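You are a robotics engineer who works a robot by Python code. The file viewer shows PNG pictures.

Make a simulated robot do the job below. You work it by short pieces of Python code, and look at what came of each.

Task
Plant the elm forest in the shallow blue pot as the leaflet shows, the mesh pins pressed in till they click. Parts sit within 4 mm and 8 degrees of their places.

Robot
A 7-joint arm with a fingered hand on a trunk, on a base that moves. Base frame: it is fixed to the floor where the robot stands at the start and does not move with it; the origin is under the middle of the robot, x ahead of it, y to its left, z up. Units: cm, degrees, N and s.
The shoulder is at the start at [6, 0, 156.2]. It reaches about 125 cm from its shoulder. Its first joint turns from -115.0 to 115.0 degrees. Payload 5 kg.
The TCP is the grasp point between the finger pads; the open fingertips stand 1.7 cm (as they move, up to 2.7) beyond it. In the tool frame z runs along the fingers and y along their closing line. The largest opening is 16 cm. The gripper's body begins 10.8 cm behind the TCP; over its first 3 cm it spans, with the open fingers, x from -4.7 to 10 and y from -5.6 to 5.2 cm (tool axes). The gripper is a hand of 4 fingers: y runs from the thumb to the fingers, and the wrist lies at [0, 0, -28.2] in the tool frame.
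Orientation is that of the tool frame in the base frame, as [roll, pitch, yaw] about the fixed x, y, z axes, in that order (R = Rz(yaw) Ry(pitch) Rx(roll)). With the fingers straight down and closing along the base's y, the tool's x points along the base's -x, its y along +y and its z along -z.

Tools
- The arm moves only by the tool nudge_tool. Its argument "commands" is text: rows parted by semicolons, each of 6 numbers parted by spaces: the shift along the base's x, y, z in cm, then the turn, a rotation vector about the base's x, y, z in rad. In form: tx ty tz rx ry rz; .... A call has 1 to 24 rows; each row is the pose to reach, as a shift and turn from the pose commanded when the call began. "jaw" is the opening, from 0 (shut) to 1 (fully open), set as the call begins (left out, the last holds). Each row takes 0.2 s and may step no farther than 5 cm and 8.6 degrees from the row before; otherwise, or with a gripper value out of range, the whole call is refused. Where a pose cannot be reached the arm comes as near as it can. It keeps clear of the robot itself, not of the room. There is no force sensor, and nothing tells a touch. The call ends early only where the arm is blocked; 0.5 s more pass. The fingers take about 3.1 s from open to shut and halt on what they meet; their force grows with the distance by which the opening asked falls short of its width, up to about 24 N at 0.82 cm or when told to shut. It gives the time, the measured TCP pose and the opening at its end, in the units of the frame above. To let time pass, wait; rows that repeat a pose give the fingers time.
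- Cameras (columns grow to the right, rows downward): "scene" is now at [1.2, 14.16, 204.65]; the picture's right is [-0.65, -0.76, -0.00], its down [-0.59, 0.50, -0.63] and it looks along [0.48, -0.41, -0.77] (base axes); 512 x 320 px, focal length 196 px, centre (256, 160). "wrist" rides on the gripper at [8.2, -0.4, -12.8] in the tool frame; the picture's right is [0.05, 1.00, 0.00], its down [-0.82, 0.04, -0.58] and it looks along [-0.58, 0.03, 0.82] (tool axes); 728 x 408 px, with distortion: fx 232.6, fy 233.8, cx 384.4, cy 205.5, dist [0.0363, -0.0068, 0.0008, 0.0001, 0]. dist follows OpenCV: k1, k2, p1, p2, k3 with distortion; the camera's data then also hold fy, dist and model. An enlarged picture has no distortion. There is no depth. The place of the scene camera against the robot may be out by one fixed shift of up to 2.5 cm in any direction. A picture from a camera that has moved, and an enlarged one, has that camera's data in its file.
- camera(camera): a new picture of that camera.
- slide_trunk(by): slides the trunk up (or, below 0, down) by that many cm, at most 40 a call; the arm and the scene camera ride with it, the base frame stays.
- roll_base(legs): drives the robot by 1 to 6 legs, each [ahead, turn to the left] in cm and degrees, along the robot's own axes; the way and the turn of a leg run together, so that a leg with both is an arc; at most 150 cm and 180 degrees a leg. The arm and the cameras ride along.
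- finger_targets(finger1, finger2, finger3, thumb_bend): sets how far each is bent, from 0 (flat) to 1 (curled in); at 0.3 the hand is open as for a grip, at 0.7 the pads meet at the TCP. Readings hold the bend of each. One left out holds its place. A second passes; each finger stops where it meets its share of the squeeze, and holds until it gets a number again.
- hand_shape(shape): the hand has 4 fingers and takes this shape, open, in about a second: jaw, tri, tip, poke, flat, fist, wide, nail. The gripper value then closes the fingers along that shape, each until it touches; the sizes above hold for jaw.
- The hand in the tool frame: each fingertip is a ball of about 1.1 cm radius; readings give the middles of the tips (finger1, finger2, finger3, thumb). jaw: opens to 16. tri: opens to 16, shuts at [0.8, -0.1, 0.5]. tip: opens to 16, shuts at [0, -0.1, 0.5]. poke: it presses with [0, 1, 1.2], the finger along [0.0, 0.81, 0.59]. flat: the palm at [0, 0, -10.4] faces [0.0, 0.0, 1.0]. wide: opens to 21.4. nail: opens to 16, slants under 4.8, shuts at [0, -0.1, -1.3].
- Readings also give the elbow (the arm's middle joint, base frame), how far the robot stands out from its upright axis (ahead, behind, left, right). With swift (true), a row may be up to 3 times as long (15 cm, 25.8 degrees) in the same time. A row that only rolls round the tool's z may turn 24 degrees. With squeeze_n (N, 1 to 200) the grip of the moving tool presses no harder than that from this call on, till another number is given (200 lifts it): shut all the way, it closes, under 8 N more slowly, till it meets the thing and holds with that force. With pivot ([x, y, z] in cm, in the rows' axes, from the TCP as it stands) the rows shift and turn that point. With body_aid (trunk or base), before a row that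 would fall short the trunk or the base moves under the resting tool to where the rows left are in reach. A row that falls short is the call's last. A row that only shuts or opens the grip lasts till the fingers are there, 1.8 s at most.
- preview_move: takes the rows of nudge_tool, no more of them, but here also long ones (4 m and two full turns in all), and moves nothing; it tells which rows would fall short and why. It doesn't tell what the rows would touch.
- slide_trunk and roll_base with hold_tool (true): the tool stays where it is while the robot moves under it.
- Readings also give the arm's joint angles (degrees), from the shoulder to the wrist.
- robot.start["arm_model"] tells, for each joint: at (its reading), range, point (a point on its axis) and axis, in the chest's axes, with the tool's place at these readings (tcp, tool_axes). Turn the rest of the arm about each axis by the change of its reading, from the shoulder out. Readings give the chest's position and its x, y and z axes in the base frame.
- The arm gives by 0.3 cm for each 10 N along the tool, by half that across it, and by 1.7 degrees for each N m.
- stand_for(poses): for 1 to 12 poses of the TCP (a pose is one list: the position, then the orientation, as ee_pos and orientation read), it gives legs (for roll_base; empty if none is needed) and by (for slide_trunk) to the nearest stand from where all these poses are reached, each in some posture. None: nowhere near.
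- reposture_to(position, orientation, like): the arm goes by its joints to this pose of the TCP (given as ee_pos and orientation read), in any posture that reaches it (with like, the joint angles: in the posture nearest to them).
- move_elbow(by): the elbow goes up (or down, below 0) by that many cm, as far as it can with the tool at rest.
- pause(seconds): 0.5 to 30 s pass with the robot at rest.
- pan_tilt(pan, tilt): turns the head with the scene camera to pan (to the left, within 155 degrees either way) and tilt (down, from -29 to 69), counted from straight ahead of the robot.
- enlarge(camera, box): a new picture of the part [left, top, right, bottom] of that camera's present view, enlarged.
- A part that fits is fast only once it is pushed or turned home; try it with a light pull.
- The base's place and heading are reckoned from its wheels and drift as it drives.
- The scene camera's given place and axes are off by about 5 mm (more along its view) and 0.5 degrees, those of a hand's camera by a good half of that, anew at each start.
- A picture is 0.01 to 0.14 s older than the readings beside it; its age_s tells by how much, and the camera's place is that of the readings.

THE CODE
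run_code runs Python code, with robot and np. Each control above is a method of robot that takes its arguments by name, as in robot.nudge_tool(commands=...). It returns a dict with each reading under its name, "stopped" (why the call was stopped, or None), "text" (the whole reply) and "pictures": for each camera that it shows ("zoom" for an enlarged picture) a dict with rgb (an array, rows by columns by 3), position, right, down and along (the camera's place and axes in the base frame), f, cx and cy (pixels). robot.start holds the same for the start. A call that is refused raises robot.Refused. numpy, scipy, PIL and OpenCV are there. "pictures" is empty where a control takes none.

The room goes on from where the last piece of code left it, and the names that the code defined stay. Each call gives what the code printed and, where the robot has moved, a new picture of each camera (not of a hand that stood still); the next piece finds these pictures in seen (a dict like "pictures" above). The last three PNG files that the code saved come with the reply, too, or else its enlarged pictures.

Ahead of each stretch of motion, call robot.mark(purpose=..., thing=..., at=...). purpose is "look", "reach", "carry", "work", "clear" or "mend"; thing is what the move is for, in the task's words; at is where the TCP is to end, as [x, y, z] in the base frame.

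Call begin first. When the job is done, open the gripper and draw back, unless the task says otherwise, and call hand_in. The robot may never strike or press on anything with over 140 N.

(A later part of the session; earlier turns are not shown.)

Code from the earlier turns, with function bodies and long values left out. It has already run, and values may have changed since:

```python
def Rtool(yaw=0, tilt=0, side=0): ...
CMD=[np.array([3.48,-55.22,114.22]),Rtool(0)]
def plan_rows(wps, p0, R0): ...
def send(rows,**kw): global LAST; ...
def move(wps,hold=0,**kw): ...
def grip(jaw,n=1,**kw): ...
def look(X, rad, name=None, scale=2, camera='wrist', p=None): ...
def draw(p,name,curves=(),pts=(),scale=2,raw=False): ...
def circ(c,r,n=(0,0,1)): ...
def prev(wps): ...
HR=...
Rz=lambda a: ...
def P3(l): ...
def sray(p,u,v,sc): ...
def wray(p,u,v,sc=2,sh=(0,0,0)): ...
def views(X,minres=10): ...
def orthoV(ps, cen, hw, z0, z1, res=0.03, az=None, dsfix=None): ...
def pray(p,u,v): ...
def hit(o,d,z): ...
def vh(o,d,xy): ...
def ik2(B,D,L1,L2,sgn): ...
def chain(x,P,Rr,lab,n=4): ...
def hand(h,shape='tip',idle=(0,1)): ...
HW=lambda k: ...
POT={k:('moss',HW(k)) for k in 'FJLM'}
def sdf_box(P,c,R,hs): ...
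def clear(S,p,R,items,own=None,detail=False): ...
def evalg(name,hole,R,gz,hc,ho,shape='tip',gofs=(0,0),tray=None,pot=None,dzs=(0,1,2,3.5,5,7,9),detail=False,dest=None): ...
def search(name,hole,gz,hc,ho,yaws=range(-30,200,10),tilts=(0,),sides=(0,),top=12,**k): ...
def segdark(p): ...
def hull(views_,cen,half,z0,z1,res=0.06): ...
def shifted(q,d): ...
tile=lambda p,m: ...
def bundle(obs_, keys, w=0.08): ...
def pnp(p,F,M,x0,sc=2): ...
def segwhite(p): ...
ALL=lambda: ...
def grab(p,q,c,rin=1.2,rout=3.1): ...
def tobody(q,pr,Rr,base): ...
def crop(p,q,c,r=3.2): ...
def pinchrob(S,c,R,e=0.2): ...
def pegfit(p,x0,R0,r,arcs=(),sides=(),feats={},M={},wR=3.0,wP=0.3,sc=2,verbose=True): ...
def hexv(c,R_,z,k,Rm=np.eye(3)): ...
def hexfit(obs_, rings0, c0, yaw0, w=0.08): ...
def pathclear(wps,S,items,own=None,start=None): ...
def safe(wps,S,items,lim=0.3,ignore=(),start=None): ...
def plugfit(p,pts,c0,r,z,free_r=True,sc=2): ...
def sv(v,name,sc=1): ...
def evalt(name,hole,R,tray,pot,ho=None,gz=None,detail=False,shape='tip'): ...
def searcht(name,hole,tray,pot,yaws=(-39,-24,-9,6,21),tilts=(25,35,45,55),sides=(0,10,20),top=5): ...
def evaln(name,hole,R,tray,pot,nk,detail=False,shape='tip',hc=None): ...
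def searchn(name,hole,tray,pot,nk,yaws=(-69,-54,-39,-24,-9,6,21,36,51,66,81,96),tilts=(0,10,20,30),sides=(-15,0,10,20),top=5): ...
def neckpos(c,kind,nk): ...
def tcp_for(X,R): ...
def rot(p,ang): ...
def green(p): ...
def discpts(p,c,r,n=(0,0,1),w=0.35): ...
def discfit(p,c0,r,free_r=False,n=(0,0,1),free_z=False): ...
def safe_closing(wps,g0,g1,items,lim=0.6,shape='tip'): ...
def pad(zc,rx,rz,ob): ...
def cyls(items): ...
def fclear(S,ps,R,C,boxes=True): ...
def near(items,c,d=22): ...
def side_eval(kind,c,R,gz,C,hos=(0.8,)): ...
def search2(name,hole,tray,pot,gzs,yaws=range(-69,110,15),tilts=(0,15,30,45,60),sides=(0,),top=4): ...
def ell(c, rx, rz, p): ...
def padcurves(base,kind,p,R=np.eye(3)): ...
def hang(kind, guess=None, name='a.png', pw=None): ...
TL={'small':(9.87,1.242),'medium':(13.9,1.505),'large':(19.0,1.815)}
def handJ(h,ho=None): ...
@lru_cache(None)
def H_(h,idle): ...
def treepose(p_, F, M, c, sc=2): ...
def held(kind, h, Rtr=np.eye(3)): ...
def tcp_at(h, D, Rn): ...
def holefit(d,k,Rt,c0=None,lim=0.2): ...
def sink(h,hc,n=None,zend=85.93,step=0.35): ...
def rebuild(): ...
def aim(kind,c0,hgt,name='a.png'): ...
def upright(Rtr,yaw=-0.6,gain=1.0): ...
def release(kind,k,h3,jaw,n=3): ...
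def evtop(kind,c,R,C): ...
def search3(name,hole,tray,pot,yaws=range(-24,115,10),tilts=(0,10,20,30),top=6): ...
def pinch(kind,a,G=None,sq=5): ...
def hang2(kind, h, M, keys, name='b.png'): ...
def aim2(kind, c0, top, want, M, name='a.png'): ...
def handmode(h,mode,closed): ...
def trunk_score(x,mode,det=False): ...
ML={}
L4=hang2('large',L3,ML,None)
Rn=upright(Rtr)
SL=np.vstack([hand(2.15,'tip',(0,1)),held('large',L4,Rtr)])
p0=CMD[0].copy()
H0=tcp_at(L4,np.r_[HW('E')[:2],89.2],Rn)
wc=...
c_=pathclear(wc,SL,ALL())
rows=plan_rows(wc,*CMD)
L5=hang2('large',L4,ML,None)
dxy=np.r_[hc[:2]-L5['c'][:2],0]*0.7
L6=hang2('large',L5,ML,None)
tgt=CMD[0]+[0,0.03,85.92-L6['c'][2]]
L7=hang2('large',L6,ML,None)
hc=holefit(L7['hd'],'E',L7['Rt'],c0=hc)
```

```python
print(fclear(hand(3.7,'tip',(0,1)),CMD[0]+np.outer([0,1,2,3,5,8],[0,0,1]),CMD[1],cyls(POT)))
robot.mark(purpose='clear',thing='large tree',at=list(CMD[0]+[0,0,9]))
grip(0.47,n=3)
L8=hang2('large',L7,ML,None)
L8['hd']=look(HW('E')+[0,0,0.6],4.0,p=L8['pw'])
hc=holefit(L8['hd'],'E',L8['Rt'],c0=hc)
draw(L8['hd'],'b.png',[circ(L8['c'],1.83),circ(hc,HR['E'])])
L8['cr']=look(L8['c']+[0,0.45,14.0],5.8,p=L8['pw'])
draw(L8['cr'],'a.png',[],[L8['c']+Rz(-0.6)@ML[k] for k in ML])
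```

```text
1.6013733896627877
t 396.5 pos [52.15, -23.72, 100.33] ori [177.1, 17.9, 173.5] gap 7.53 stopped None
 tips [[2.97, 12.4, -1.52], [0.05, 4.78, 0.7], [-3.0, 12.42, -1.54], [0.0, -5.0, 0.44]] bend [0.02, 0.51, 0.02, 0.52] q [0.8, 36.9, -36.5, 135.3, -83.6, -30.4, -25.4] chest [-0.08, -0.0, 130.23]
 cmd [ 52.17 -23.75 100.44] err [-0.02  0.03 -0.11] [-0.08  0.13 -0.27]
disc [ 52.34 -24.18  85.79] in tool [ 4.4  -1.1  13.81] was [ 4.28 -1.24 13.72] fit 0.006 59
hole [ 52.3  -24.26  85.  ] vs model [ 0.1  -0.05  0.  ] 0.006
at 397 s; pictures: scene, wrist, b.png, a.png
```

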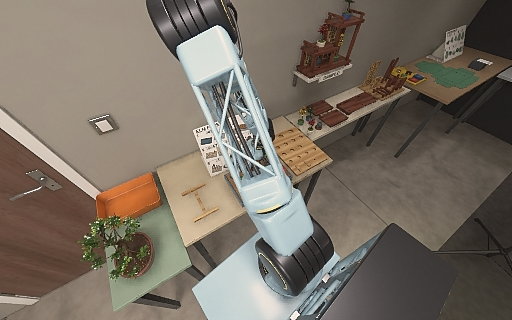

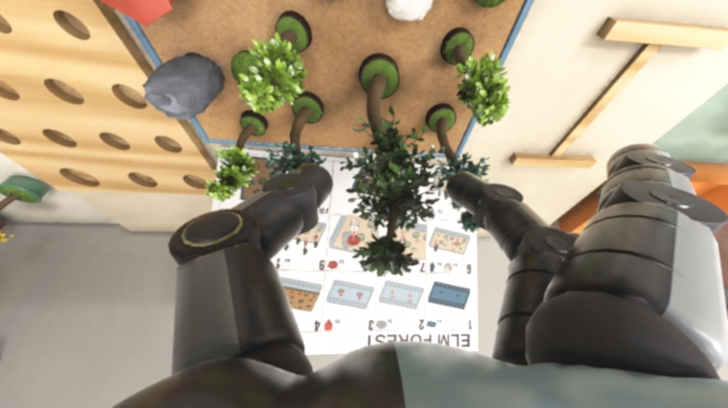

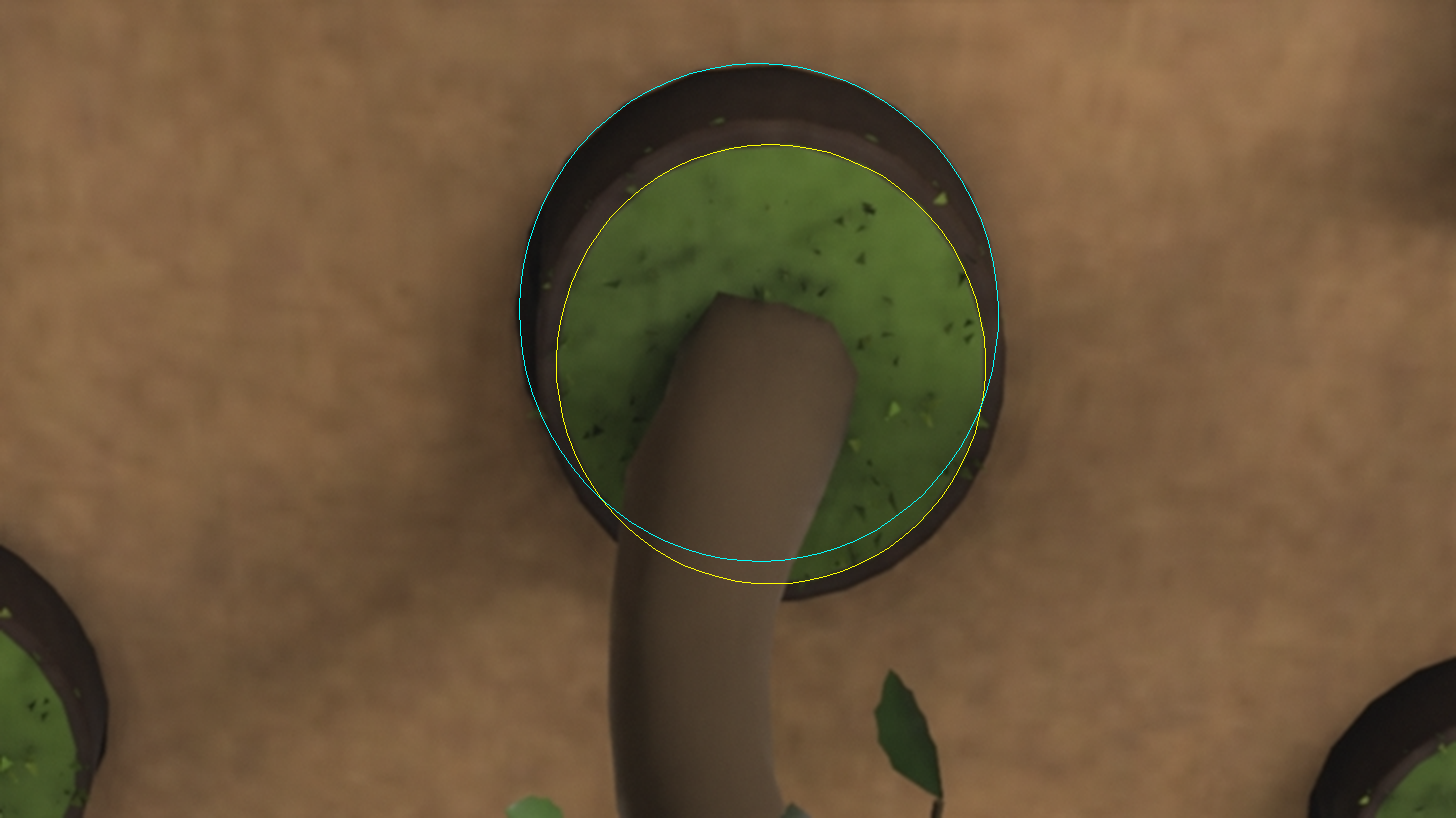

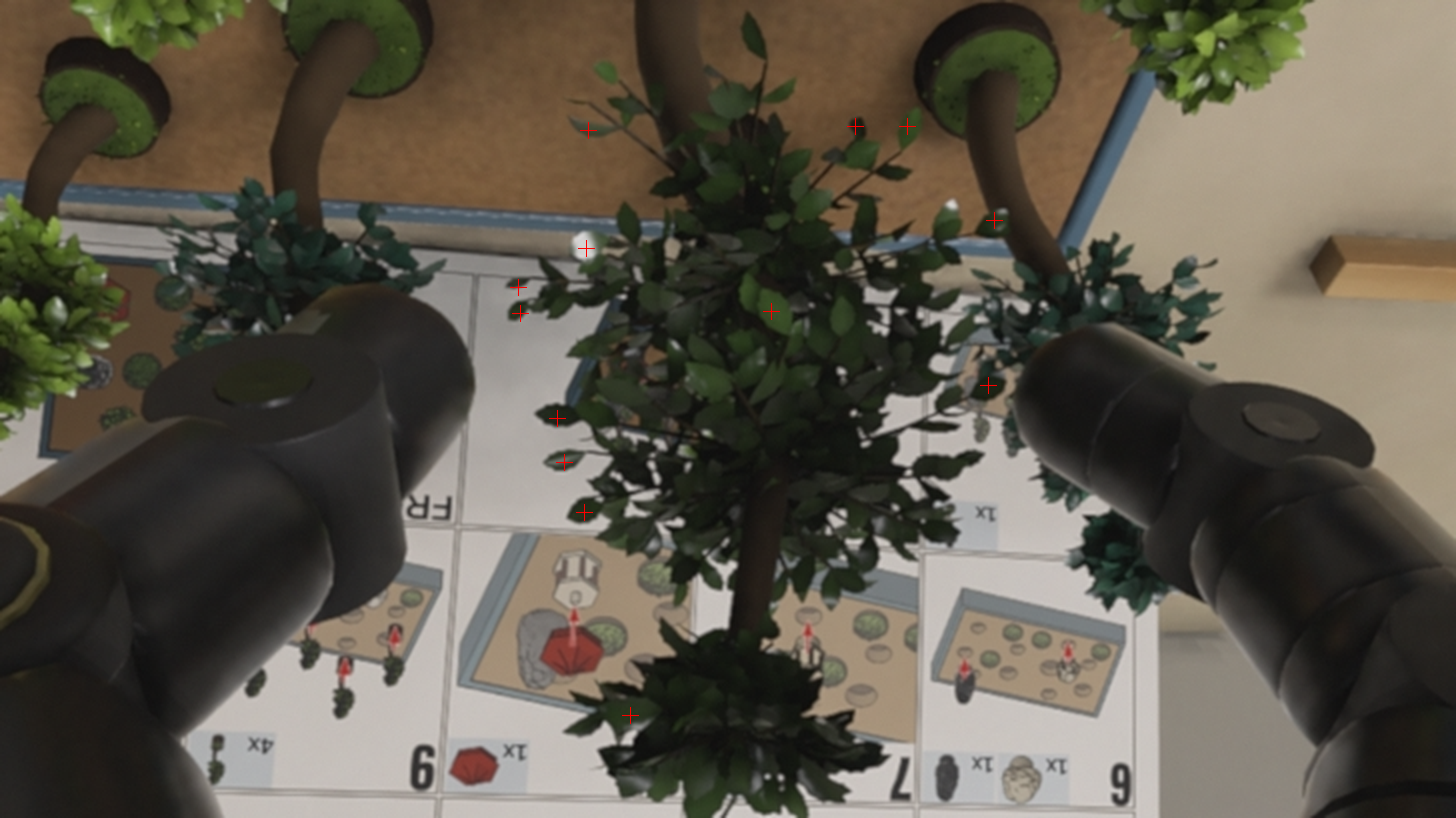

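```python
POT['E']=('large',np.r_[L8['c'][:2],84.3])
up=CMD[0]+[0,0.15,9.0]
w1=[(CMD[0]+[0,0.15,1.2],None,1.2),(up,None,2.0)]
Rf=Rtool(-9,-3,0);fin=np.array([39.0,-27.0,118.0])
w2=[(fin,Rf,3.5)]
safe(w1,hand(3.75,'tip',(0,)),ALL(),0.3)
safe(w2,hand(8.0,'tip',(0,)),ALL(),1.5,start=(up,CMD[1]))
t=prev(w1+w2)
assert 'every row is in reach' in t
robot.mark(purpose='clear',thing='large tree',at=list(fin))
move(w1)
move(w2,jaw=1.0)
pw=robot.camera(camera='wrist')['pictures']['wrist']
FIN=look([51,-28.5,89],15.5,'a.png',p=pw)
LF=look([72,-30,94],15,'b.png',p=pw)
```

```text
5 rows [('E', (0.79, 2, 0)), ('D', (2.37, 1, 0)), ('C', (2.6, 2, 0)), ('H', (3.86, 2, 0)), ('I', (8.69, 1, 3))]
5 rows [('E', (7.28, 1, 0)), ('D', (8.06, 1, 0)), ('C', (9.17, 2, 0)), ('I', (11.73, 1, 0)), ('H', (17.08, 2, 2))]
10 every row is in reach
fingertips at the last pose, as now bent (base frame): [[38.0, -14.3, 119.6], [39.7, -22.2, 117.3], [44.0, -15.1, 119.3], [38.2, -31.9, 117.6]]
t 398.0 pos [52.19, -23.7, 109.44] ori [177.1, 18.0, 173.7] gap 7.53 stopped None
 tips [[2.97, 12.4, -1.52], [0.05, 4.78, 0.7], [-3.0, 12.42, -1.54], [0.0, -5.0, 0.44]] bend [0.02, 0.51, 0.02, 0.52] q [-5.6, 25.5, -43.9, 135.0, -108.0, -29.4, -2.7] chest [-0.05, -0.0, 130.23]
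 cmd [ 52.17 -23.6  109.44] err [ 0.02 -0.1  -0.  ] [-0.09  0.03 -0.07]
t 399.5 pos [38.83, -27.22, 117.96] ori [180.0, -2.6, 170.9] gap 15.87 stopped None
 tips [[2.97, 12.4, -1.52], [0.0, 9.07, 0.75], [-3.0, 12.42, -1.54], [-0.01, -9.0, 0.52]] bend [0.02, 0.3, 0.02, 0.32] q [-28.1, 25.2, -77.5, 132.9, -148.4, -48.1, 27.8] chest [-0.06, -0.14, 130.18]
 cmd [ 39. -27. 118.] err [-0.17 -0.22 -0.04] [-0.06 -0.4  -0.1 ]
at 399 s; pictures: scene, wrist, a.png, b.png
```

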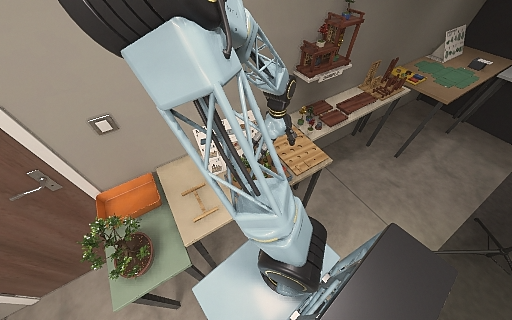

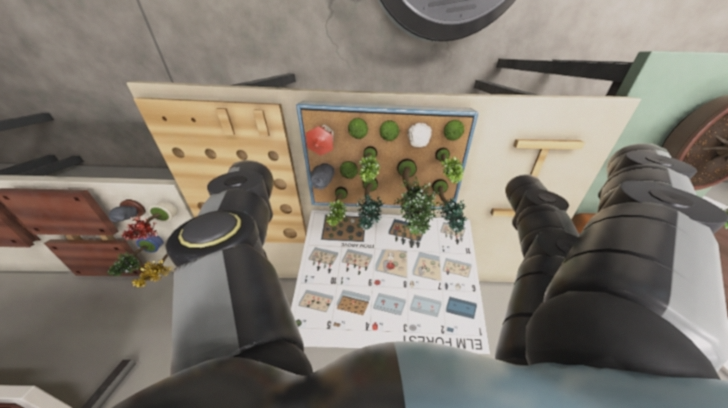

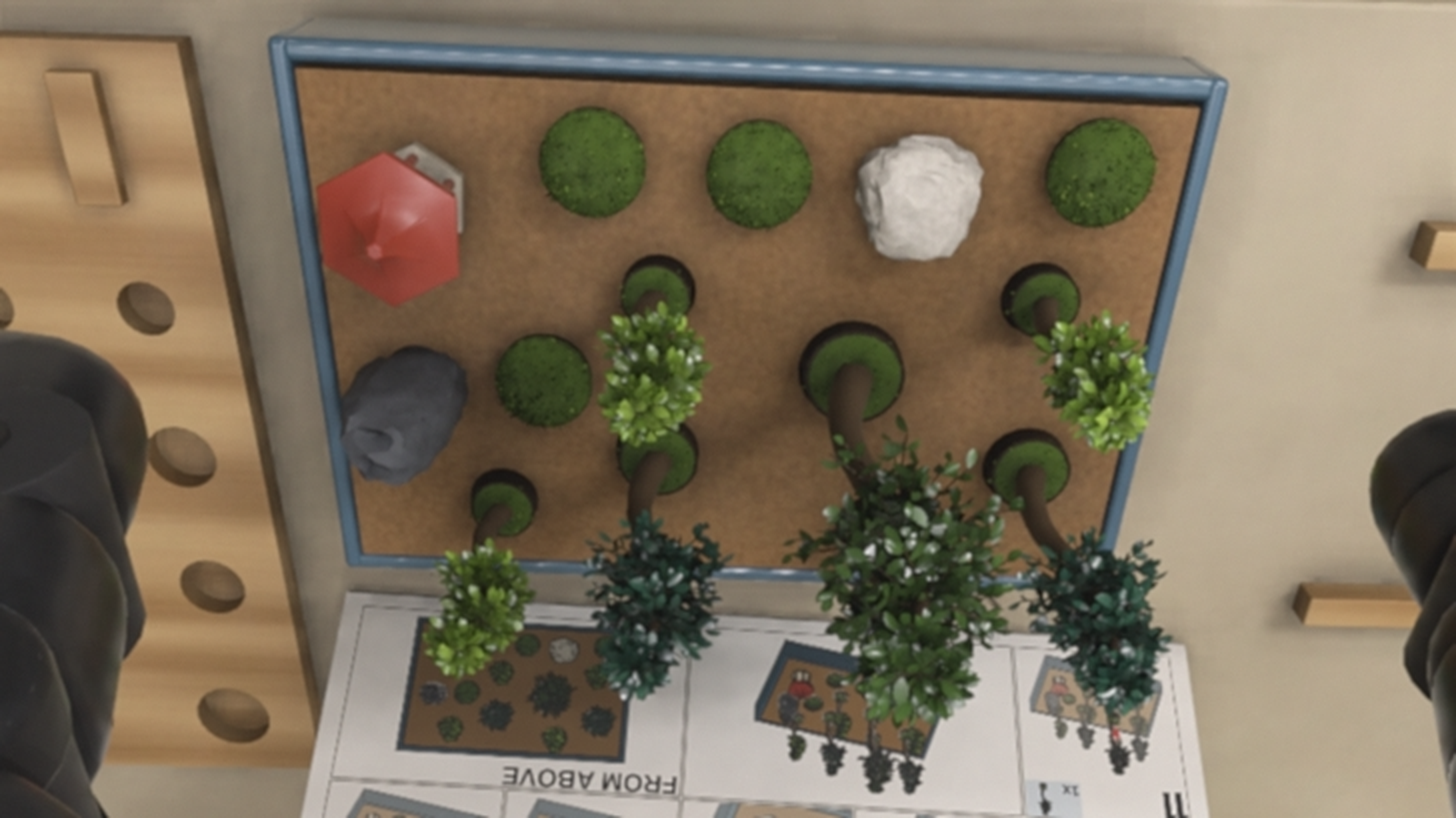

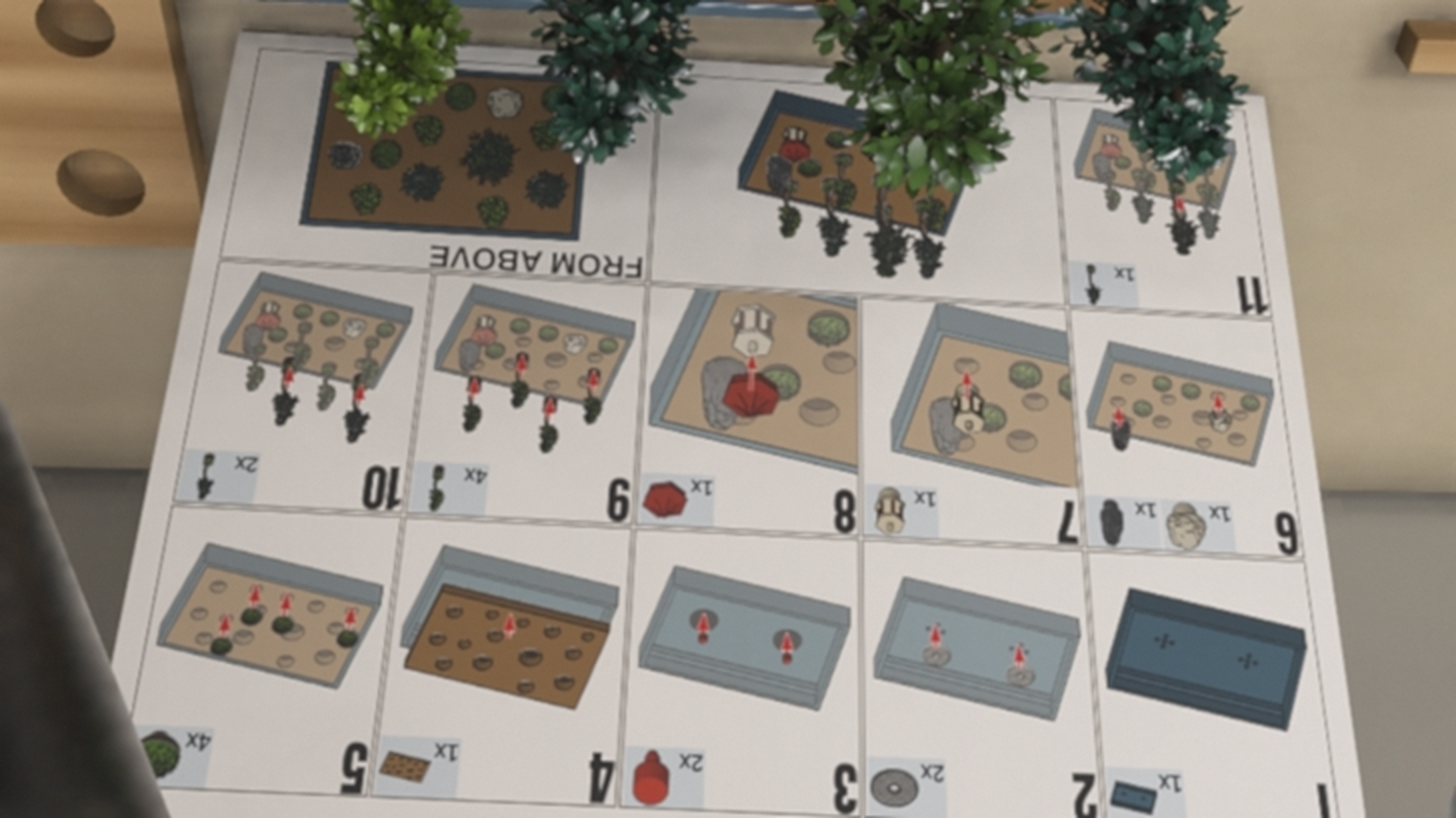

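```python
for k,kind in (('B','small'),('H','small'),('I','small'),('C','medium'),('D','medium'),('E','large')):
    c0=np.r_[HW(k)[:2],85.85];rd=TL[kind][1];d=look(c0,4.0,p=pw)
    try:
        c,_,e,n=discfit(d,c0,rd);print(k,'disc vs hole',(c-c0)[:2].round(2),'fit',round(e,3),n)
    except Exception as ex: print(k,ex)
qa=look(HW('A')+[0,0,6],7,p=pw)
draw(qa,'a.png',padcurves(np.r_[HW('A')[:2],84.4],'small',qa)+[circ(np.r_[HW('A')[:2],85.85],TL['small'][1])])
look([52,-28,90],22,'b.png',camera='scene')
draw(FIN,'c.png',sum([padcurves(np.r_[HW(k)[:2],84.35],kind,FIN)[-1:] for k,kind in (('A','small'),('B','small'),('H','small'),('I','small'),('C','medium'),('D','medium'),('E','large'))],[]))
```

```text
B disc vs hole [0.13 0.05] fit 0.006 47
H disc vs hole [0.01 0.15] fit 0.006 50
I disc vs hole [ 0.06 -0.09] fit 0.007 44
C disc vs hole [0.01 0.16] fit 0.003 58
D disc vs hole [0.04 0.1 ] fit 0.006 43
E disc vs hole [0.03 0.14] fit 0.006 59
at 399 s; pictures: a.png, b.png, c.png
```

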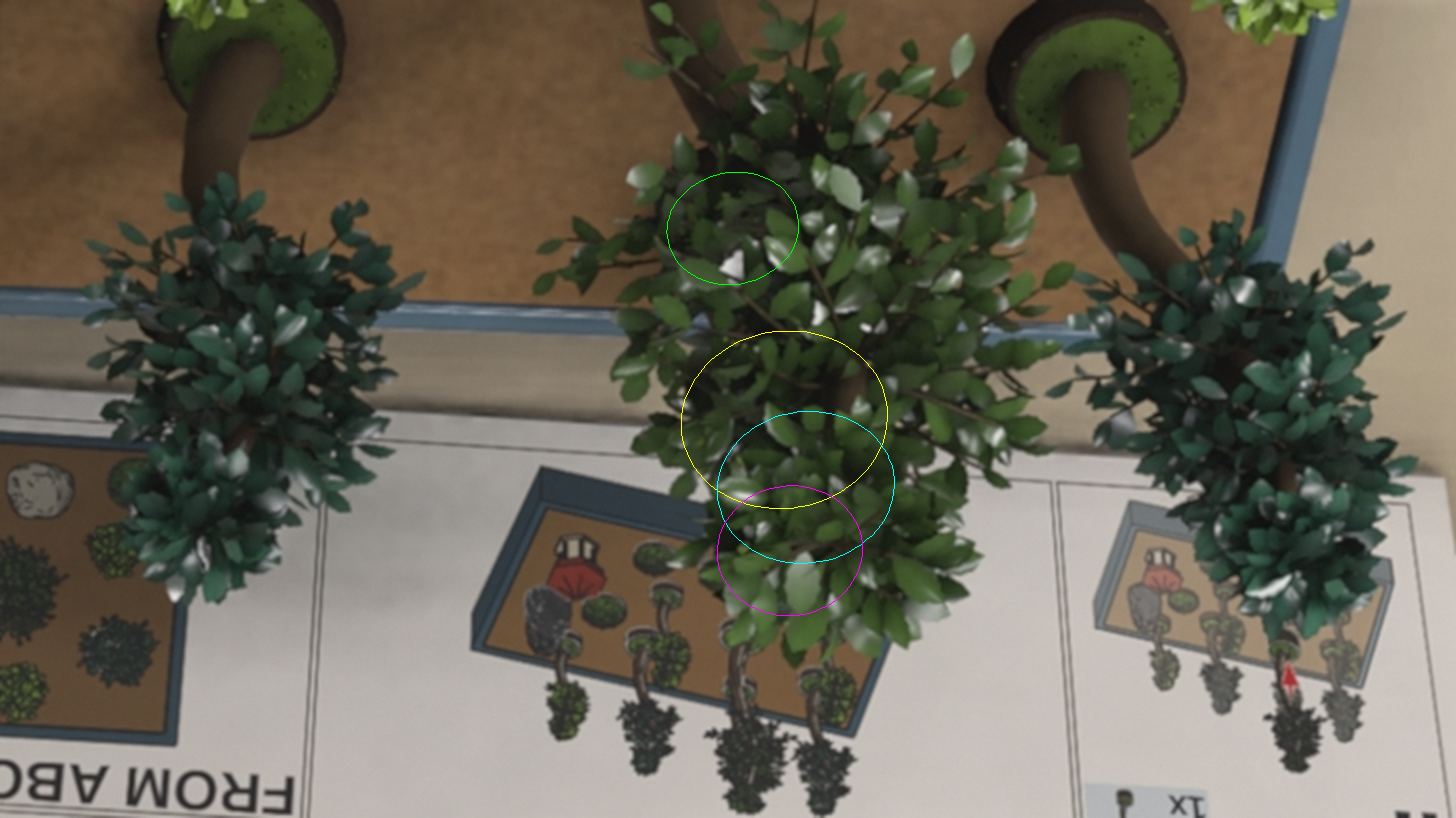

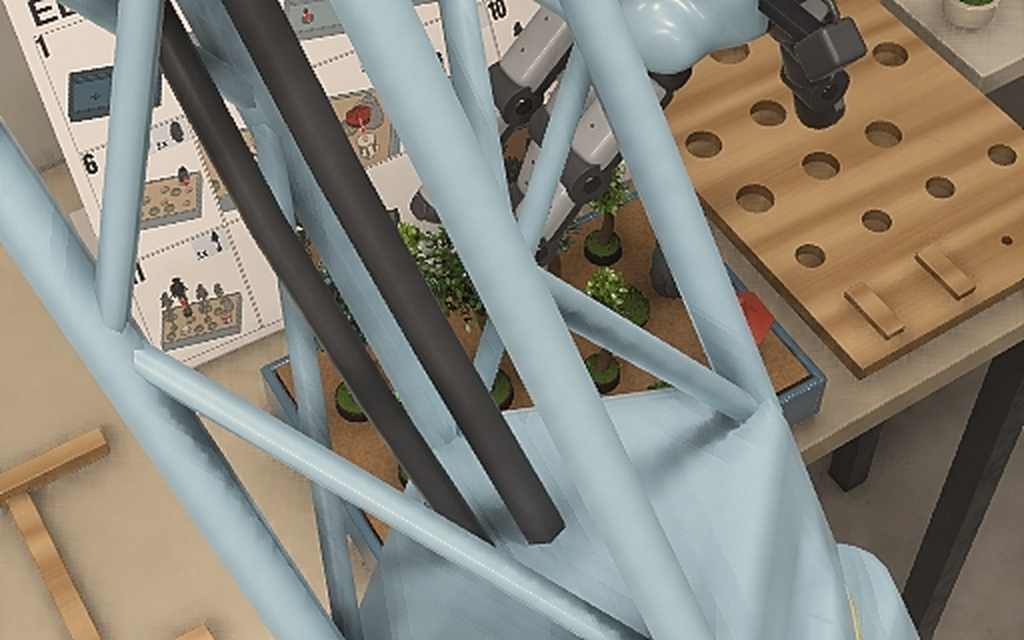

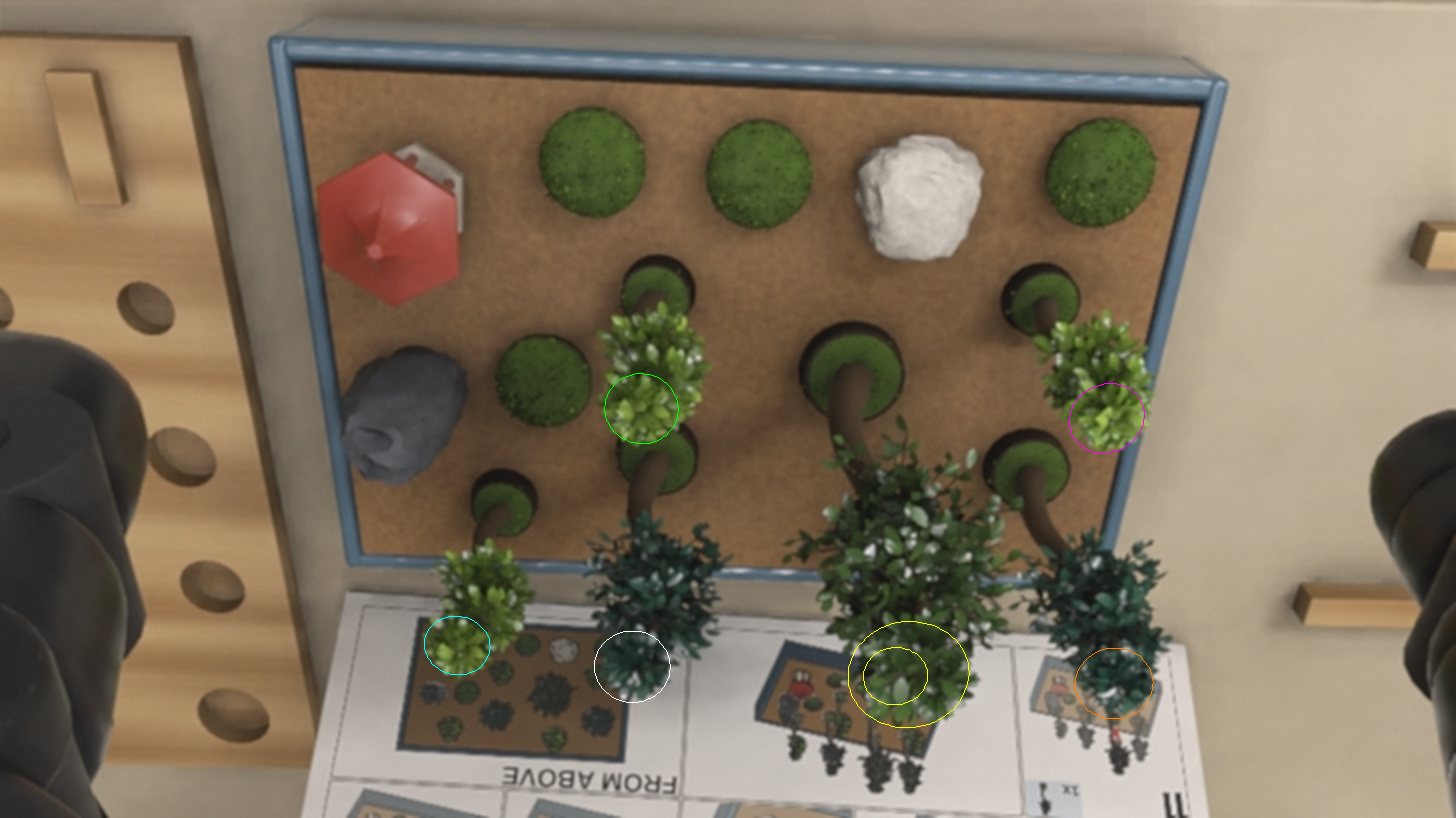

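```python
s=look([55,-29,92],12,camera='scene')
tops=[np.r_[HW(k)[:2],84.35+11.3] for k in 'ABHI']
draw(s,'a.png',[],tops+[np.r_[HW(k)[:2],85.85] for k in 'BHI'],raw=True)
```

```text
at 399 s; pictures: a.png
```

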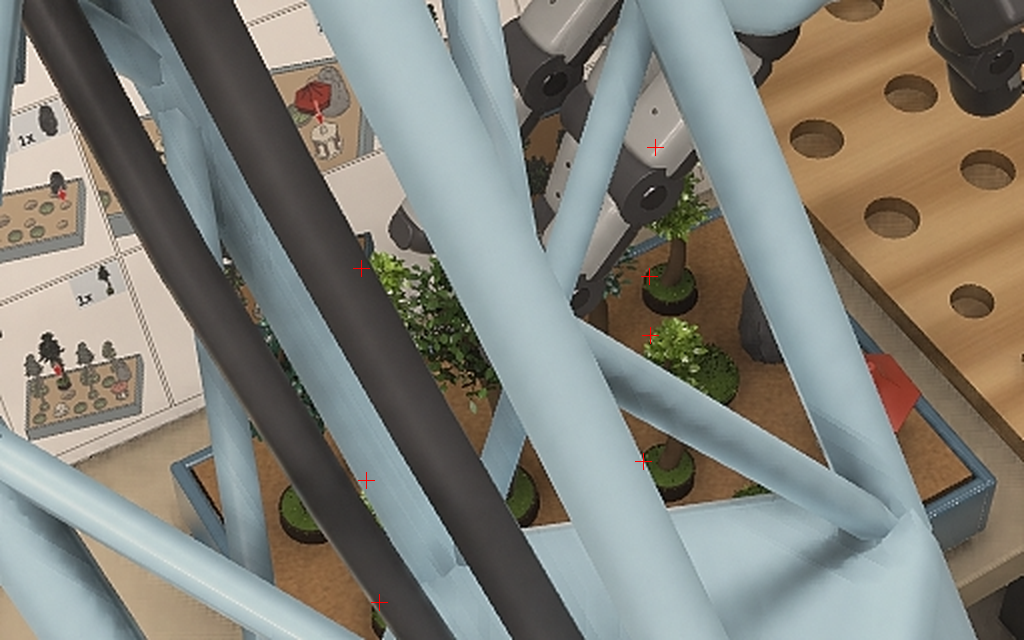

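Request:
hand_in()

```text
Handed in.
```

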